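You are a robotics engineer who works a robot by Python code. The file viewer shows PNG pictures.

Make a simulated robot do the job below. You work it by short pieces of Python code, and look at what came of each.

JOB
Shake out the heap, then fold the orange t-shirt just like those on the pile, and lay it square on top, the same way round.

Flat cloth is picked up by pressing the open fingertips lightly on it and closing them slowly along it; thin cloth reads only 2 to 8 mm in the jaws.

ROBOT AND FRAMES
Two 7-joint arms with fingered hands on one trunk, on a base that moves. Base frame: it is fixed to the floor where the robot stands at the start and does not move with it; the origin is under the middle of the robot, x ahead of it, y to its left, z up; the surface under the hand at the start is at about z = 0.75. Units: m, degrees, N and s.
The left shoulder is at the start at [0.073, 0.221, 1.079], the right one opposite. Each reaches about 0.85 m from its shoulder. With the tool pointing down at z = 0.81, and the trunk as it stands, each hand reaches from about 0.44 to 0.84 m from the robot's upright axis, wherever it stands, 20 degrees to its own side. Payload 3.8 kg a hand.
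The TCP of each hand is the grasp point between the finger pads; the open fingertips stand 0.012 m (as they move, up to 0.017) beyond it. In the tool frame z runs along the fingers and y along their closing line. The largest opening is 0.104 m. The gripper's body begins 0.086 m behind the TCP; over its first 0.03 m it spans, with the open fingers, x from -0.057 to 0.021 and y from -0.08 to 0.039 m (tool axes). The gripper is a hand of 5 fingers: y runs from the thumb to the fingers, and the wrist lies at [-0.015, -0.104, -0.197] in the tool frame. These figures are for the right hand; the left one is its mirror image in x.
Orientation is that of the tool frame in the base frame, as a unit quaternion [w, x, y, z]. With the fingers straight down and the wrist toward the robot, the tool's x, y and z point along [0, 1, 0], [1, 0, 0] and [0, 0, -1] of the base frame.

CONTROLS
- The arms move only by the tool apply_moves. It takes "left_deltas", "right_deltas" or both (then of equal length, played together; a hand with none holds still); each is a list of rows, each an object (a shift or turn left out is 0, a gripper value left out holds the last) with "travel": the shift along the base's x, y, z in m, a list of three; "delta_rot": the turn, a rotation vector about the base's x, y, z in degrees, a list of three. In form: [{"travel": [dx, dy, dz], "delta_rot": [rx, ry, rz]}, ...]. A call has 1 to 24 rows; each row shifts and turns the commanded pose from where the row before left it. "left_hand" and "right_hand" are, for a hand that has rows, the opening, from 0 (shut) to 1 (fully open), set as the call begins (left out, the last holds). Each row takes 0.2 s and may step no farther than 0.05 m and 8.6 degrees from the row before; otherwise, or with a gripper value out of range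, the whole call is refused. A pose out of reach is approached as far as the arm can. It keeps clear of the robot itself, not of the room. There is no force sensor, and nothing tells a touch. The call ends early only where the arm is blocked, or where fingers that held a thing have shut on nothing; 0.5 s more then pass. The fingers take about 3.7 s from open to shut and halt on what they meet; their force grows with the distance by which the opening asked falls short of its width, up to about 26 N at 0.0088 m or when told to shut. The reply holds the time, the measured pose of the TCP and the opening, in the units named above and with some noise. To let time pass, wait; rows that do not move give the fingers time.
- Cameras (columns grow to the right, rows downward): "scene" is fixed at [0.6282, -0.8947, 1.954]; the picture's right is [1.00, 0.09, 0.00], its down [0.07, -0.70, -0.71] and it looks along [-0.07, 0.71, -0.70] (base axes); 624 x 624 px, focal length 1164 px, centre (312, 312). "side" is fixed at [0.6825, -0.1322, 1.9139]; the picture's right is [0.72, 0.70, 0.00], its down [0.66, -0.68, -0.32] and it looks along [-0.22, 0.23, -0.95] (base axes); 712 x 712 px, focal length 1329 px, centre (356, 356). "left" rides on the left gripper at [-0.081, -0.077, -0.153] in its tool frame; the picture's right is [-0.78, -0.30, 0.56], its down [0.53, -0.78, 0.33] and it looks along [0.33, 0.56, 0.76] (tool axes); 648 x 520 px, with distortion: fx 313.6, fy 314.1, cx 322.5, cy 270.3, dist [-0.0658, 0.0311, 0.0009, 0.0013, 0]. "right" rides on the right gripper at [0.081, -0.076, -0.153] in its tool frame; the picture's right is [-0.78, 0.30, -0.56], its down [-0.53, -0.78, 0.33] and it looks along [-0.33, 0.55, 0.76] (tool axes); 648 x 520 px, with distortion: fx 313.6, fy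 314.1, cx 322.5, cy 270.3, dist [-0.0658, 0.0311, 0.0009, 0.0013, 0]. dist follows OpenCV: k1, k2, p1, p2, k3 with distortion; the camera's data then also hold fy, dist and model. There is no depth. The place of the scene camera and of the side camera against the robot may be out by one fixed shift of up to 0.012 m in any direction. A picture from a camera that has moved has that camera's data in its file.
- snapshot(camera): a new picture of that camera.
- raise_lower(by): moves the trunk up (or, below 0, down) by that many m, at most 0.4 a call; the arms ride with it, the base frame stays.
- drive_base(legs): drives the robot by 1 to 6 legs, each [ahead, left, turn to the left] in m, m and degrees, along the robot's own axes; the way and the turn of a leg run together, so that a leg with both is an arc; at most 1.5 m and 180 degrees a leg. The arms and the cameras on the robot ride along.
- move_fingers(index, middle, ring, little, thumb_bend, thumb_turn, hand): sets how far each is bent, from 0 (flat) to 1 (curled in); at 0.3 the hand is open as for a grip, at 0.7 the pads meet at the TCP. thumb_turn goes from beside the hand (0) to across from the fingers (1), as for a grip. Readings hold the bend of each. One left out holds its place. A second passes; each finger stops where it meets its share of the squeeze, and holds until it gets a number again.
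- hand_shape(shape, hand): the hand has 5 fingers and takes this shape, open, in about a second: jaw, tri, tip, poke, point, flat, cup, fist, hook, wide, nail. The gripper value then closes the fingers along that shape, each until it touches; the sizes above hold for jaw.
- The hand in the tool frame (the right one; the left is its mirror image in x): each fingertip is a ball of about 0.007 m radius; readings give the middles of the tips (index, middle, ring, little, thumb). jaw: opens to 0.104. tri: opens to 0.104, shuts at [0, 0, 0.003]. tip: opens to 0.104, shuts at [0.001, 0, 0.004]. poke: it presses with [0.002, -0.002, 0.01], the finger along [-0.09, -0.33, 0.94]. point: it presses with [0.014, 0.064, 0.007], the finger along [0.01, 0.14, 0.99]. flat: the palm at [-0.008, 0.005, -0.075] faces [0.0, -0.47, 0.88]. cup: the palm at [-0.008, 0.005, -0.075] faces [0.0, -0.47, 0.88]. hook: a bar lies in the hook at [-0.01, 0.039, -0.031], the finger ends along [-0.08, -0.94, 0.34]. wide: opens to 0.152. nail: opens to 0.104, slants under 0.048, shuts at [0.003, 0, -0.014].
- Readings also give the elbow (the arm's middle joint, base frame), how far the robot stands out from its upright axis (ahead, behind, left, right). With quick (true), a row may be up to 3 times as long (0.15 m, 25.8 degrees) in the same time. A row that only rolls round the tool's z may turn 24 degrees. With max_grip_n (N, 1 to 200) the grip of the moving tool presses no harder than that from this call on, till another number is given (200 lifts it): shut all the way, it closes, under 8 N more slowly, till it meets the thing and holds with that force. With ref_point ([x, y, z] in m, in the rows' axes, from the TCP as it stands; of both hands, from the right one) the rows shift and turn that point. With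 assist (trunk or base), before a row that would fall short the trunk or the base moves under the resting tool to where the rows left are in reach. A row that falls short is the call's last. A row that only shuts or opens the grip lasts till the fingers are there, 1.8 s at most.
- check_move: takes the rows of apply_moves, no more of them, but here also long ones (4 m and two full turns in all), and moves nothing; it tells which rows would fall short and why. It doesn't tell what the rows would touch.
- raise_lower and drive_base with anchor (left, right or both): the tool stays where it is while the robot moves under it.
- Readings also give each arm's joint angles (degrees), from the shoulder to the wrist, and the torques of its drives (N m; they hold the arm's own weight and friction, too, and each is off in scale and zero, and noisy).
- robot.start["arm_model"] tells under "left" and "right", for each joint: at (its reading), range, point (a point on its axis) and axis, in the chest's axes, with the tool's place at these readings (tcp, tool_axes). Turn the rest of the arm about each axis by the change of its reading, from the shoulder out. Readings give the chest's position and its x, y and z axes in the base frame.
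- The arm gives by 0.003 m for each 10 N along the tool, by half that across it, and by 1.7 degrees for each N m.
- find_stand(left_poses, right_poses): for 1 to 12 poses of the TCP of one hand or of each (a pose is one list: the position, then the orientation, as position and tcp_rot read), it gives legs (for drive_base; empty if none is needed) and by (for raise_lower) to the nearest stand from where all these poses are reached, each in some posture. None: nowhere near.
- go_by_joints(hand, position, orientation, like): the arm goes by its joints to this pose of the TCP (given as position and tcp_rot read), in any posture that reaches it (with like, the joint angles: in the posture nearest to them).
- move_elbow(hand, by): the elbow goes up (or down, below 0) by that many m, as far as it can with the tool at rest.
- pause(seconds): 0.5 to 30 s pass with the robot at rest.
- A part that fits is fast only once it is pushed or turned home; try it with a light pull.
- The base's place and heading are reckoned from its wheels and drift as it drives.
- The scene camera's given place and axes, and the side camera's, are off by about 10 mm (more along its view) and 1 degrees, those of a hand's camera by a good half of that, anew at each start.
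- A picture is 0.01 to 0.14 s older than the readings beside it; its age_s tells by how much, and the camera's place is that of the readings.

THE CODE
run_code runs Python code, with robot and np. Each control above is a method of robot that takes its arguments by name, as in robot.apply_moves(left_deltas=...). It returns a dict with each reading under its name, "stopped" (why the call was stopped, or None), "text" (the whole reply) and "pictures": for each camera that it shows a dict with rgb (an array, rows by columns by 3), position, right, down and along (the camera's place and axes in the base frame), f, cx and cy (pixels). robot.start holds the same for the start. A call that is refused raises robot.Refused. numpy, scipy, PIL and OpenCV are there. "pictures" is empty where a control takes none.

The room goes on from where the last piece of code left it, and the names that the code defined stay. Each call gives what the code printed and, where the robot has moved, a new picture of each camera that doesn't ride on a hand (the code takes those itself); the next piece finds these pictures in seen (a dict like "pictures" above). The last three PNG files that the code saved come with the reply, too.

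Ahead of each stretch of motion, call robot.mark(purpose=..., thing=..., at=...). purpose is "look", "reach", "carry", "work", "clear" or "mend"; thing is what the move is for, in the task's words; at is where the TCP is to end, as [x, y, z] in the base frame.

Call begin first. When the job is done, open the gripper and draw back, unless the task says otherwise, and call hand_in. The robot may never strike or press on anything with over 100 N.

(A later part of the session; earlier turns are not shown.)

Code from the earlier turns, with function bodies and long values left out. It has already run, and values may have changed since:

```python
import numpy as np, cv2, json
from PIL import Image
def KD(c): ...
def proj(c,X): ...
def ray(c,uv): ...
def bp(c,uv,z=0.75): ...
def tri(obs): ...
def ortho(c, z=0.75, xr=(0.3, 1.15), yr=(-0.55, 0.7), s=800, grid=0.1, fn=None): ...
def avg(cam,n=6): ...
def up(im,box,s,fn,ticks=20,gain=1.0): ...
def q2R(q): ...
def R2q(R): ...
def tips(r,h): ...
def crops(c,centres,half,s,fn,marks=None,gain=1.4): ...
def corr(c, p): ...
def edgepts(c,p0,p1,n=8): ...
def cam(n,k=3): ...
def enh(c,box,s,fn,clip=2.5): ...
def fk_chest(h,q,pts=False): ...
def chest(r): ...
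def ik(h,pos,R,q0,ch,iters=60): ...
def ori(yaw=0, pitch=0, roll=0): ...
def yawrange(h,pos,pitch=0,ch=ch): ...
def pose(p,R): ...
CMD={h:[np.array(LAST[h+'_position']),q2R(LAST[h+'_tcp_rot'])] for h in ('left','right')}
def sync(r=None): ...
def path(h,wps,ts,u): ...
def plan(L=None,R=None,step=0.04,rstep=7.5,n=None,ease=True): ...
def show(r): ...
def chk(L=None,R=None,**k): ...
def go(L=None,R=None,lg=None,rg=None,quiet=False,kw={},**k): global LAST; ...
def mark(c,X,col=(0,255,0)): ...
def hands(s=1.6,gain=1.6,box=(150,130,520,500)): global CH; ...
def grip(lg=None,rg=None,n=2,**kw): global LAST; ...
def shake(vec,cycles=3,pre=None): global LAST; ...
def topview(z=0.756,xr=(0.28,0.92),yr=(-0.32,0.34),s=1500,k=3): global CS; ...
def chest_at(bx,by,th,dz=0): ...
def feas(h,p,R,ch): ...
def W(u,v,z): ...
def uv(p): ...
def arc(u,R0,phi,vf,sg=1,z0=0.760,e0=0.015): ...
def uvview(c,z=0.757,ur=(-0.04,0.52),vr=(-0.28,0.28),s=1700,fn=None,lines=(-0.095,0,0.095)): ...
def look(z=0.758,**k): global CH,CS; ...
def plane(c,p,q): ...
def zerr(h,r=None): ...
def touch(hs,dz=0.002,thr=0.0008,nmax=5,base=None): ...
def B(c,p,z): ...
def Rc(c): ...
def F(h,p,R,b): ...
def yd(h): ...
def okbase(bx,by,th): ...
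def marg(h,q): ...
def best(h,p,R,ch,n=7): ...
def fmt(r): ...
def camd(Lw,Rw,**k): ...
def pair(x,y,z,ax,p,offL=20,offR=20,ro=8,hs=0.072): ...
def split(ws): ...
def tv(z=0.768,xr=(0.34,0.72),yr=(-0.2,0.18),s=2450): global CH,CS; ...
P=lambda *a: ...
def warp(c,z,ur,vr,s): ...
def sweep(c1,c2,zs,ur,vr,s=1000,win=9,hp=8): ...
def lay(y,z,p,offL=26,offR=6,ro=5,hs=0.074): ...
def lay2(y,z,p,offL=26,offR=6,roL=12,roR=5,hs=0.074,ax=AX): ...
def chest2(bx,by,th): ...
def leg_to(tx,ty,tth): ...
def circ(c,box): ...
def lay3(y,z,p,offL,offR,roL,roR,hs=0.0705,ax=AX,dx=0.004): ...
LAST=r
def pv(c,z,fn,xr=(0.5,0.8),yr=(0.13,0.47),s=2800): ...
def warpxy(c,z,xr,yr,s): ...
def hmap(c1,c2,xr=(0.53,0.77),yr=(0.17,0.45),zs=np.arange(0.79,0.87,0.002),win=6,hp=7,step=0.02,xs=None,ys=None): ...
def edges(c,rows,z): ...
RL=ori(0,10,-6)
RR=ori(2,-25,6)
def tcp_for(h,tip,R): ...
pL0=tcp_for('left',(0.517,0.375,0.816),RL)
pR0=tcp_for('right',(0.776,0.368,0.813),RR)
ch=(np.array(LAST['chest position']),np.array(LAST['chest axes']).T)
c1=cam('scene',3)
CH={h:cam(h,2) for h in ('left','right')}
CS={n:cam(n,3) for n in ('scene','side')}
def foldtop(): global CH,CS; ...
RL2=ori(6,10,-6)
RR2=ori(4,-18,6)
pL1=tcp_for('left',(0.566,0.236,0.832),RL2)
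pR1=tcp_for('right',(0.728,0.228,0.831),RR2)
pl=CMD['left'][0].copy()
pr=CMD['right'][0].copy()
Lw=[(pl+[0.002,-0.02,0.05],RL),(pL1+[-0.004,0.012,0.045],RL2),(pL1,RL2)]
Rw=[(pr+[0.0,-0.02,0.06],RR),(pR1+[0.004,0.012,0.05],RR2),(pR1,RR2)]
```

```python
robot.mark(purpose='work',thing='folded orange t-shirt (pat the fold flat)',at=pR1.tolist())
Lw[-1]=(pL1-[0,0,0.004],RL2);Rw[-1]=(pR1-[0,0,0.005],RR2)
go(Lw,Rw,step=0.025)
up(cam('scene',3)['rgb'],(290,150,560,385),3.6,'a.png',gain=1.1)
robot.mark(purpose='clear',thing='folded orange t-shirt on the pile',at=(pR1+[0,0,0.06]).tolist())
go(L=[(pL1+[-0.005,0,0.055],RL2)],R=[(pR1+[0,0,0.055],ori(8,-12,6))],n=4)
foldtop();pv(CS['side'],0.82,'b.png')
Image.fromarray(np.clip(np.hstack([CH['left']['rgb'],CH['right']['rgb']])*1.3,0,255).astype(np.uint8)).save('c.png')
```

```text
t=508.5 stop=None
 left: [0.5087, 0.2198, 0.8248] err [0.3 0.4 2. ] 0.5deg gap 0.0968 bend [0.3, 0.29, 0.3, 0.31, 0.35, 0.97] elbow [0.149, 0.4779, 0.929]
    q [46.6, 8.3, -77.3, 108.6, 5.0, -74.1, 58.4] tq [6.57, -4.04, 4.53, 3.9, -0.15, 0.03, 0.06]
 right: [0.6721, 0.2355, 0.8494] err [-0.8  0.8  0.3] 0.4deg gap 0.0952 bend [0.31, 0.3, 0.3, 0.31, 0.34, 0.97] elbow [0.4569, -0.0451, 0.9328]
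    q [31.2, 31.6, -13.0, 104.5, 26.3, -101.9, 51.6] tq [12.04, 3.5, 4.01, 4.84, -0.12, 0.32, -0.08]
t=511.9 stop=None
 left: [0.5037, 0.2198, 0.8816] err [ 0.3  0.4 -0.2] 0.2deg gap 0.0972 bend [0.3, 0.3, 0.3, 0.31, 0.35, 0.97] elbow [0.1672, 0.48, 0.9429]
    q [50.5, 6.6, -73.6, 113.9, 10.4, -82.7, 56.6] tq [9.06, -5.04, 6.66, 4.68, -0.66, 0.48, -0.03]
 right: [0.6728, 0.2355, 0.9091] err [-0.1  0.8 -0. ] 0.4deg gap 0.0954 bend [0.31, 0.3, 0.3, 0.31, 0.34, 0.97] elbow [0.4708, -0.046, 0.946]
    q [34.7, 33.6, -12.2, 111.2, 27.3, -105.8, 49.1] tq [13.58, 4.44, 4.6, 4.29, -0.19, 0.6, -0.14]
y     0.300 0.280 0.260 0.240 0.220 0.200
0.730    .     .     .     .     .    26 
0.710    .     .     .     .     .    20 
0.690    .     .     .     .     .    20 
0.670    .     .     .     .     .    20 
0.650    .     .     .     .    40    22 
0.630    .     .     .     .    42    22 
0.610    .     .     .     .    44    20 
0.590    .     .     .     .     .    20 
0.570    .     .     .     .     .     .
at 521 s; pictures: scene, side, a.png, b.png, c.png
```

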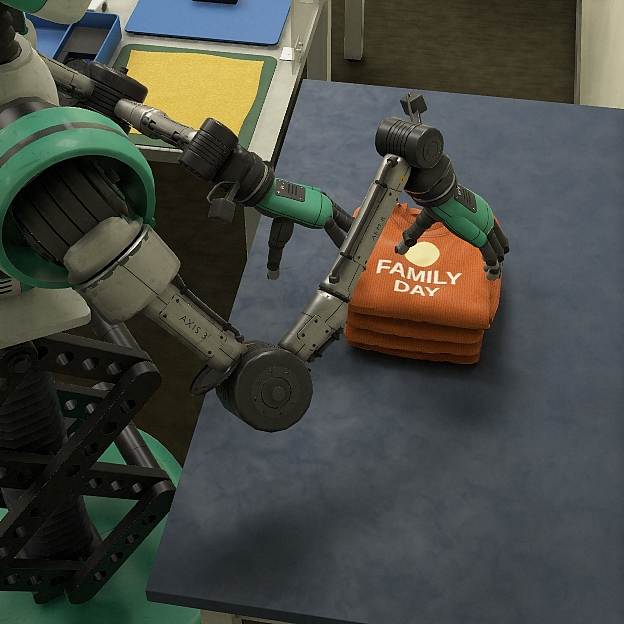

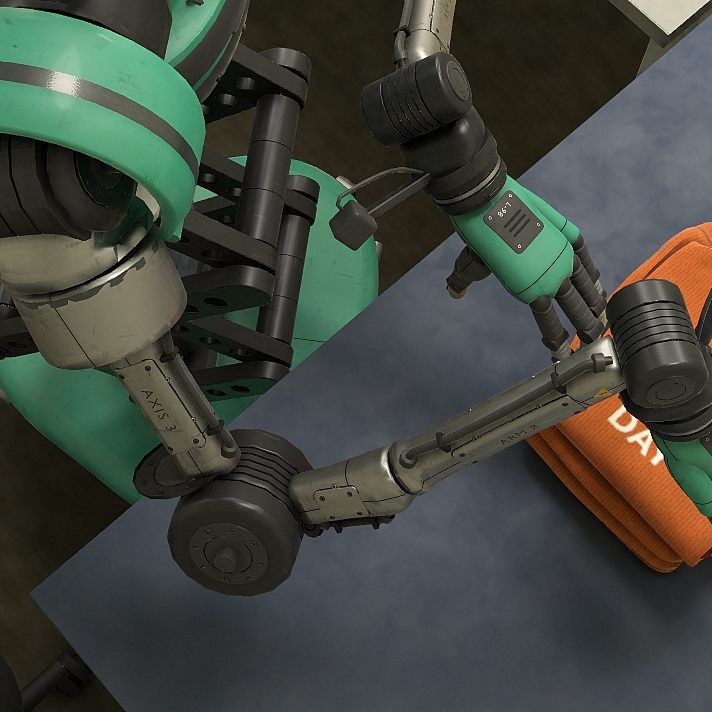

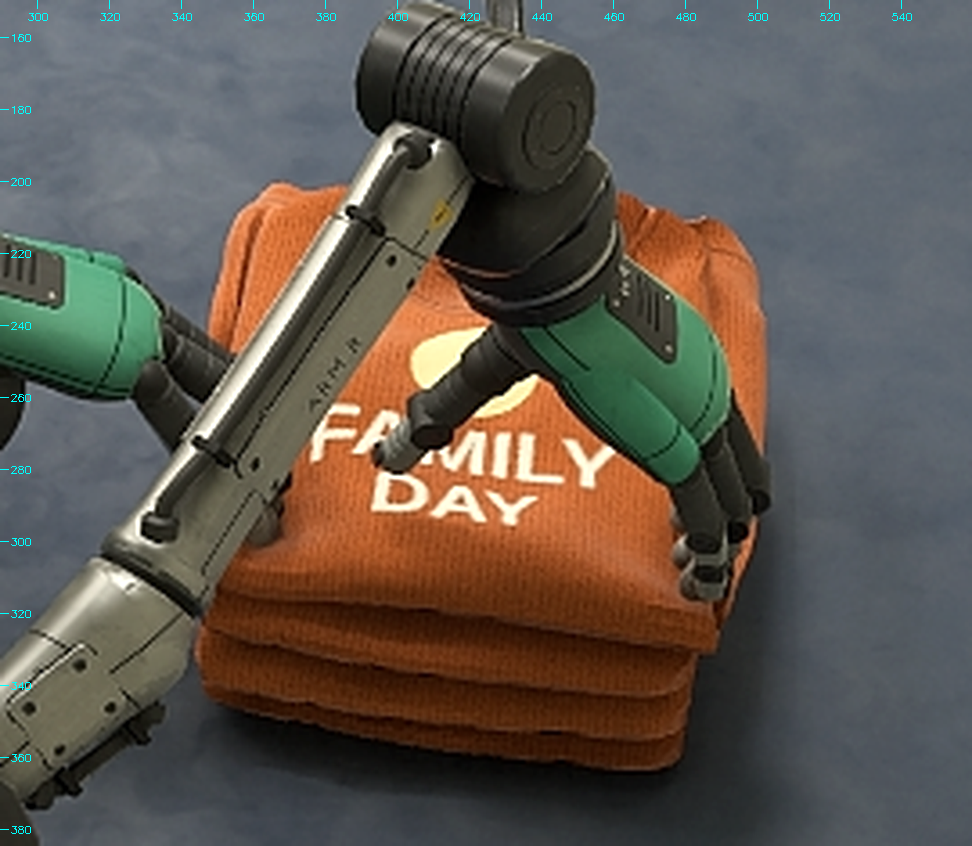

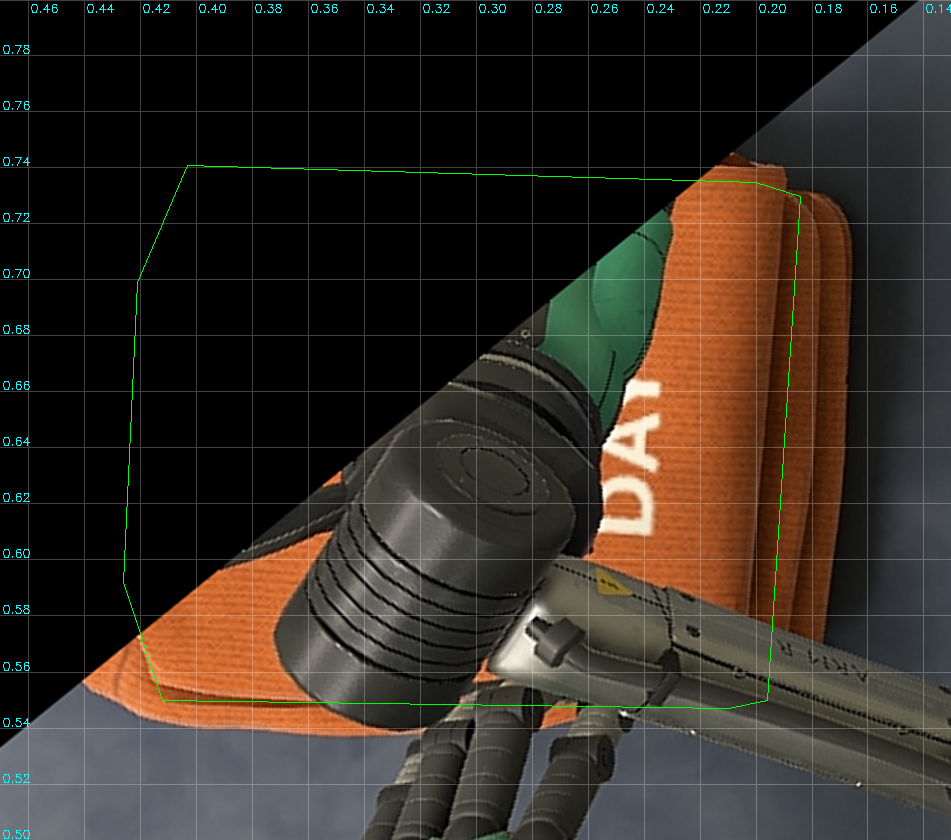

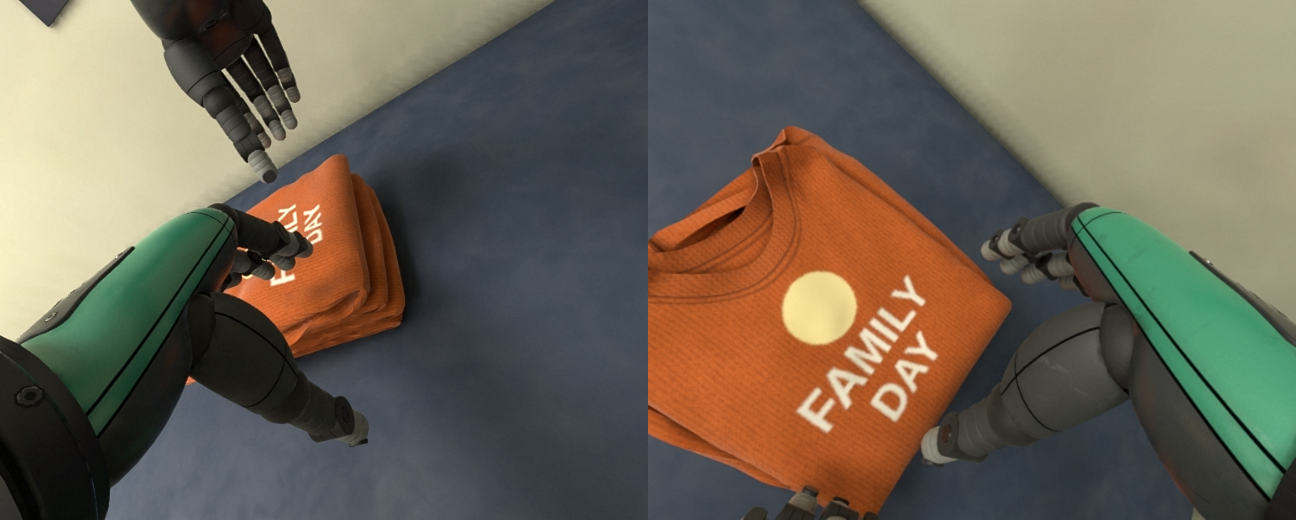

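```python
robot.mark(purpose='clear',thing='folded orange t-shirt on the pile',at=[0.66,0.0,1.02])
Lw=[(P(0.47,0.33,0.95),ori(12,10,-5)),(P(0.43,0.50,1.02),ori(22,10,-3))]
Rw=[(P(0.68,0.16,0.97),ori(20,0,5)),(P(0.68,0.0,1.02),ori(25,10,3))]
print(camd(Lw,Rw).round(3));r=chk(Lw,Rw)
for h,w in (('left',Lw),('right',Rw)):
    q=LAST[h+'_joint angles']
    for p,R in w:
        q,e,el=ik(h,p,R,q,ch,100);print(h,q.round(0),round(e,4),el.round(3))
```

```text
[0.268 0.247 0.227 0.212 0.213 0.236 0.275 0.323 0.373 0.419]
9 rows: every row is in reach
left fingertips at the last pose, as now bent (base frame): [[0.486, 0.516, 1.027], [0.481, 0.532, 1.026], [0.475, 0.548, 1.028], [0.463, 0.56, 1.046], [0.376, 0.478, 1.008]]
right fingertips at the last pose, as now bent (base frame): [[0.73, 0.031, 1.027], [0.738, 0.016, 1.025], [0.746, 0.001, 1.027], [0.747, -0.016, 1.047], [0.627, -0.024, 1.008]]
left [ 53.  20. -60. 128.  22. -91.  53.] 0.0 [0.131 0.543 0.966]
left [ 55.  40. -38. 131.  40. -93.  45.] 0.0 [0.056 0.605 1.009]
right [ 22.  45.   6. 125.  39. -99.  36.] 0.0 [ 0.454 -0.126  0.963]
right [ -3.  41.  52. 131.  56. -95.   8.] 0.0 [ 0.375 -0.182  0.947]
at 523 s; pictures: scene, side
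```

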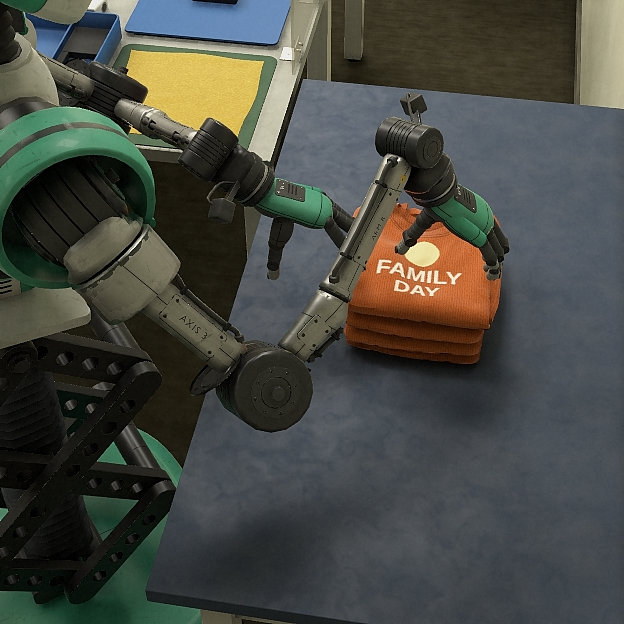

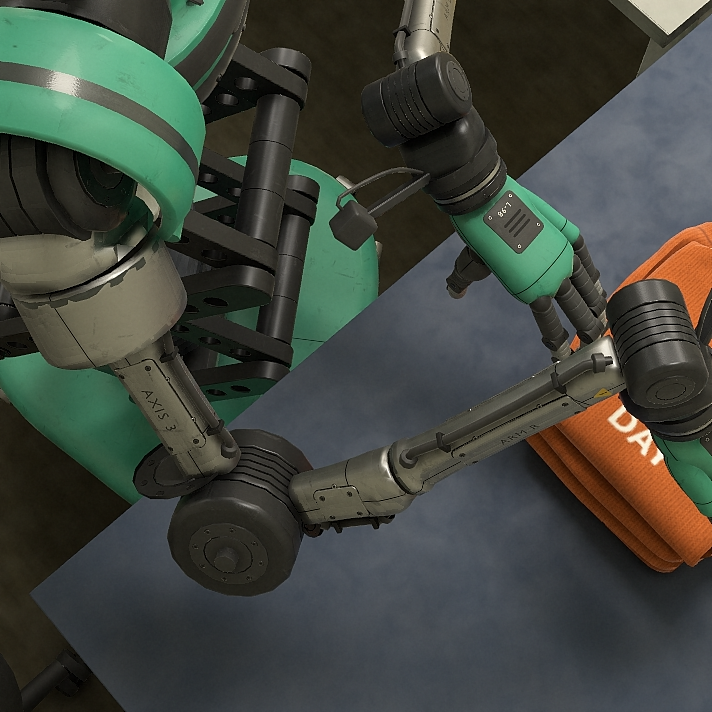

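```python
Lw=[(P(0.47,0.33,0.95),ori(12,10,-5)),(P(0.44,0.47,1.01),ori(22,10,-3))]
Rw=[(P(0.685,0.13,0.94),ori(14,0,5)),(P(0.69,-0.10,0.92),ori(10,10,3))]
r=chk(Lw,Rw)
if 'every row is in reach' in r['text']:
    robot.mark(purpose='clear',thing='folded orange t-shirt on the pile',at=[0.69,-0.10,0.92])
    go(Lw,Rw)
    CH={h:cam(h,4) for h in ('left','right')};CS={n:cam(n,6) for n in ('scene','side')}
    up(CS['scene']['rgb'],(325,185,525,385),4.4,'a.png',gain=1.1);pv(CH['left'],0.832,'b.png');pv(CS['side'],0.825,'c.png')
    edges(CS['scene'],range(211,325,12),0.82)
    hmap(CS['scene'],CH['left'],ys=np.arange(0.42,0.2,-0.02),xs=np.arange(0.74,0.545,-0.02),win=7)
    hmap(CS['scene'],CS['side'],ys=np.arange(0.38,0.195,-0.02),xs=np.arange(0.73,0.555,-0.02),win=8)
```

```text
10 rows: every row is in reach
left fingertips at the last pose, as now bent (base frame): [[0.496, 0.486, 1.017], [0.491, 0.502, 1.016], [0.485, 0.518, 1.018], [0.473, 0.53, 1.036], [0.386, 0.448, 0.998]]
right fingertips at the last pose, as now bent (base frame): [[0.746, -0.083, 0.927], [0.75, -0.099, 0.925], [0.753, -0.116, 0.927], [0.75, -0.133, 0.947], [0.632, -0.109, 0.908]]
t=527.9 stop=None
 left: [0.441, 0.47, 1.0103] err [1.  0.  0.3] 0.2deg gap 0.097 bend [0.3, 0.3, 0.3, 0.31, 0.35, 0.97] elbow [0.077, 0.595, 1.001]
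    q [55.6, 34.9, -42.0, 130.8, 35.3, -94.7, 48.2] tq [9.72, 0.55, 6.65, 2.59, -0.7, 0.59, 0.02]
 right: [0.6903, -0.0982, 0.9192] err [ 0.3  1.8 -0.8] 0.2deg gap 0.0954 bend [0.31, 0.3, 0.3, 0.31, 0.34, 0.97] elbow [0.2811, -0.181, 0.9211]
    q [-18.0, 26.4, 58.8, 126.9, 46.7, -78.2, 2.3] tq [2.87, 8.46, 4.52, 4.18, -0.03, 1.01, -0.04]
211 [0.544 0.416] [0.743 0.436]
223 [0.54  0.388] [0.757 0.41 ]
235 [0.538 0.362] [0.758 0.384]
247 [0.538 0.336] [0.761 0.358]
259 [0.539 0.31 ] [0.761 0.333]
271 [0.538 0.286] [0.76  0.308]
283 [0.543 0.262] [0.759 0.283]
295 [0.545 0.238] [0.756 0.259]
307 [0.565 0.217] [0.753 0.236]
319 [0.561 0.194] [0.747 0.212]
y     0.420 0.400 0.380 0.360 0.340 0.320 0.300 0.280 0.260 0.240 0.220
0.740    .     .     .     .    46    44    44     .    26    26    28 
0.720    .     .     .    52     .    44    44    44     .     .    38 
0.700    .     .     .    36     .    38    38    38    38    40     . 
0.680    .     .     .    36    38    38    38    38    38    40     . 
0.660    .    30     .    34    40    38    38    38    36    40     . 
0.640   30    30     .     .    38    36    38    36    38     .     . 
0.620    .    30    34    36    36    38    40     .     .     .     . 
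0.600    .     .    34    34     .     .    48    48    48     .     . 
0.580    .     .    38     .    40     .    48    46    46     .     . 
0.560    .     .    30    30    30    32    32     .     .     .     . 
y     0.380 0.360 0.340 0.320 0.300 0.280 0.260 0.240 0.220 0.200
0.730    .     .     .     .     .     .     .     .    16    26 
0.710    .     .     .     .     .     .    38     .    40    20 
0.690    .    44     .     .     .     .    36    38    42    20 
0.670    .    42     .     .    36    36    36    38    42    20 
0.650    .     .     .    34    34    34    36    38    40    20 
0.630    .     .    34    36    38    38    40    42    42    22 
0.610    .    32    34    36    46    46    44    44    44    20 
0.590   34    34    40    46    46    46    44    44    36    20 
0.570   34    36    38    42    44    44    42    38    46     .
at 540 s; pictures: scene, side, a.png, b.png, c.png
```

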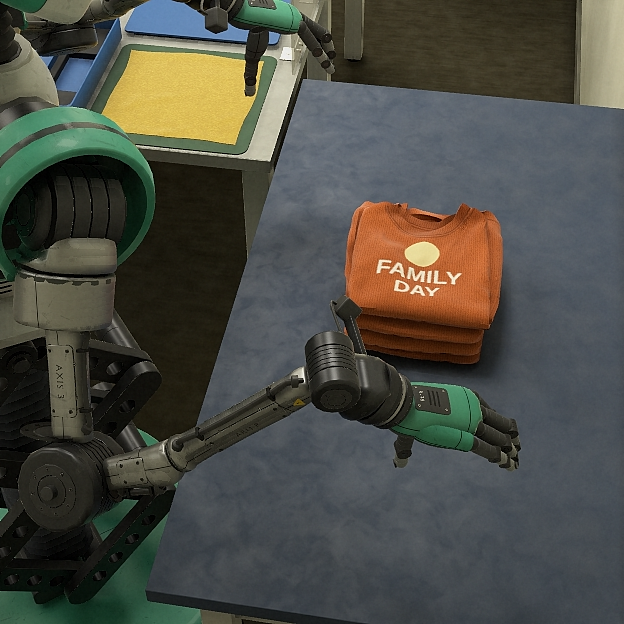

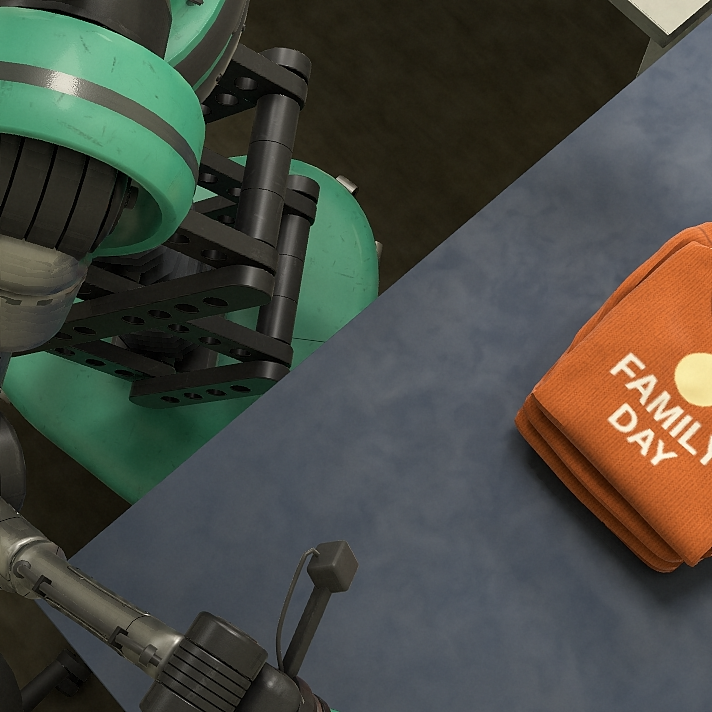

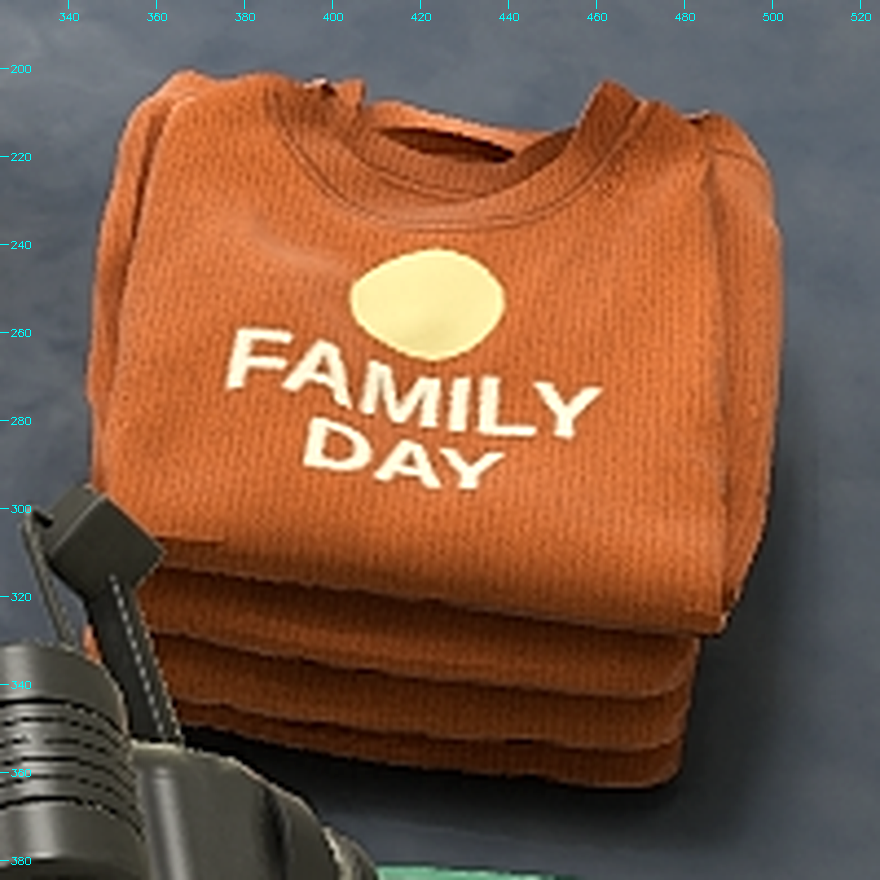

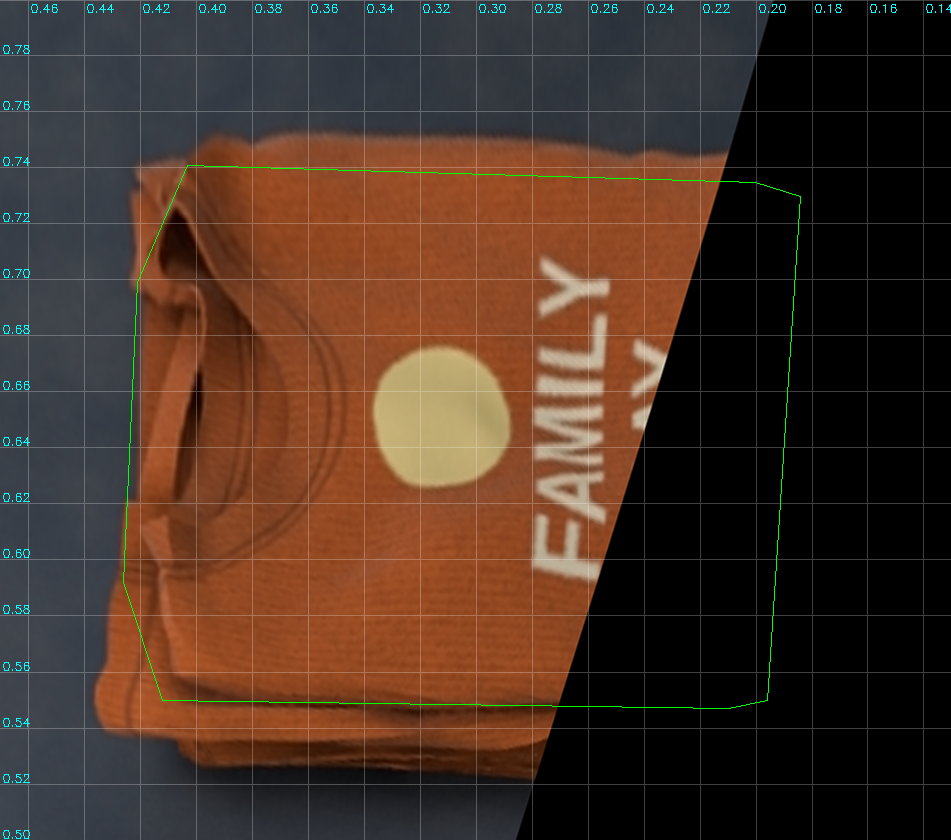

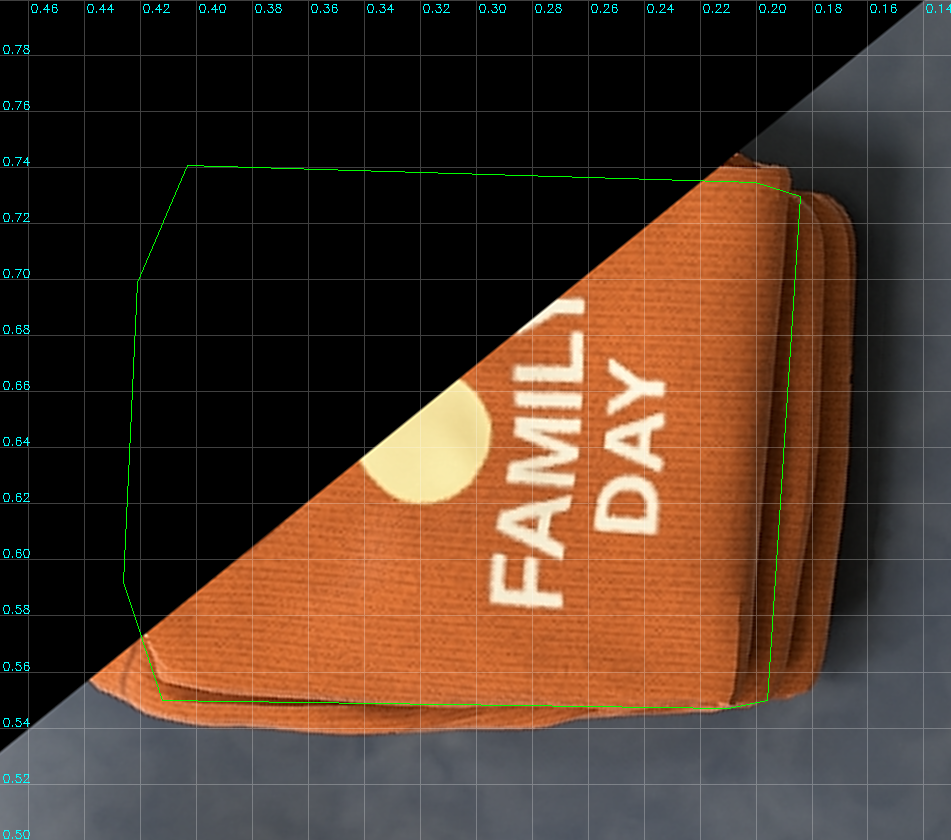

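Request:
hand_in()

```text
Handed in.
```

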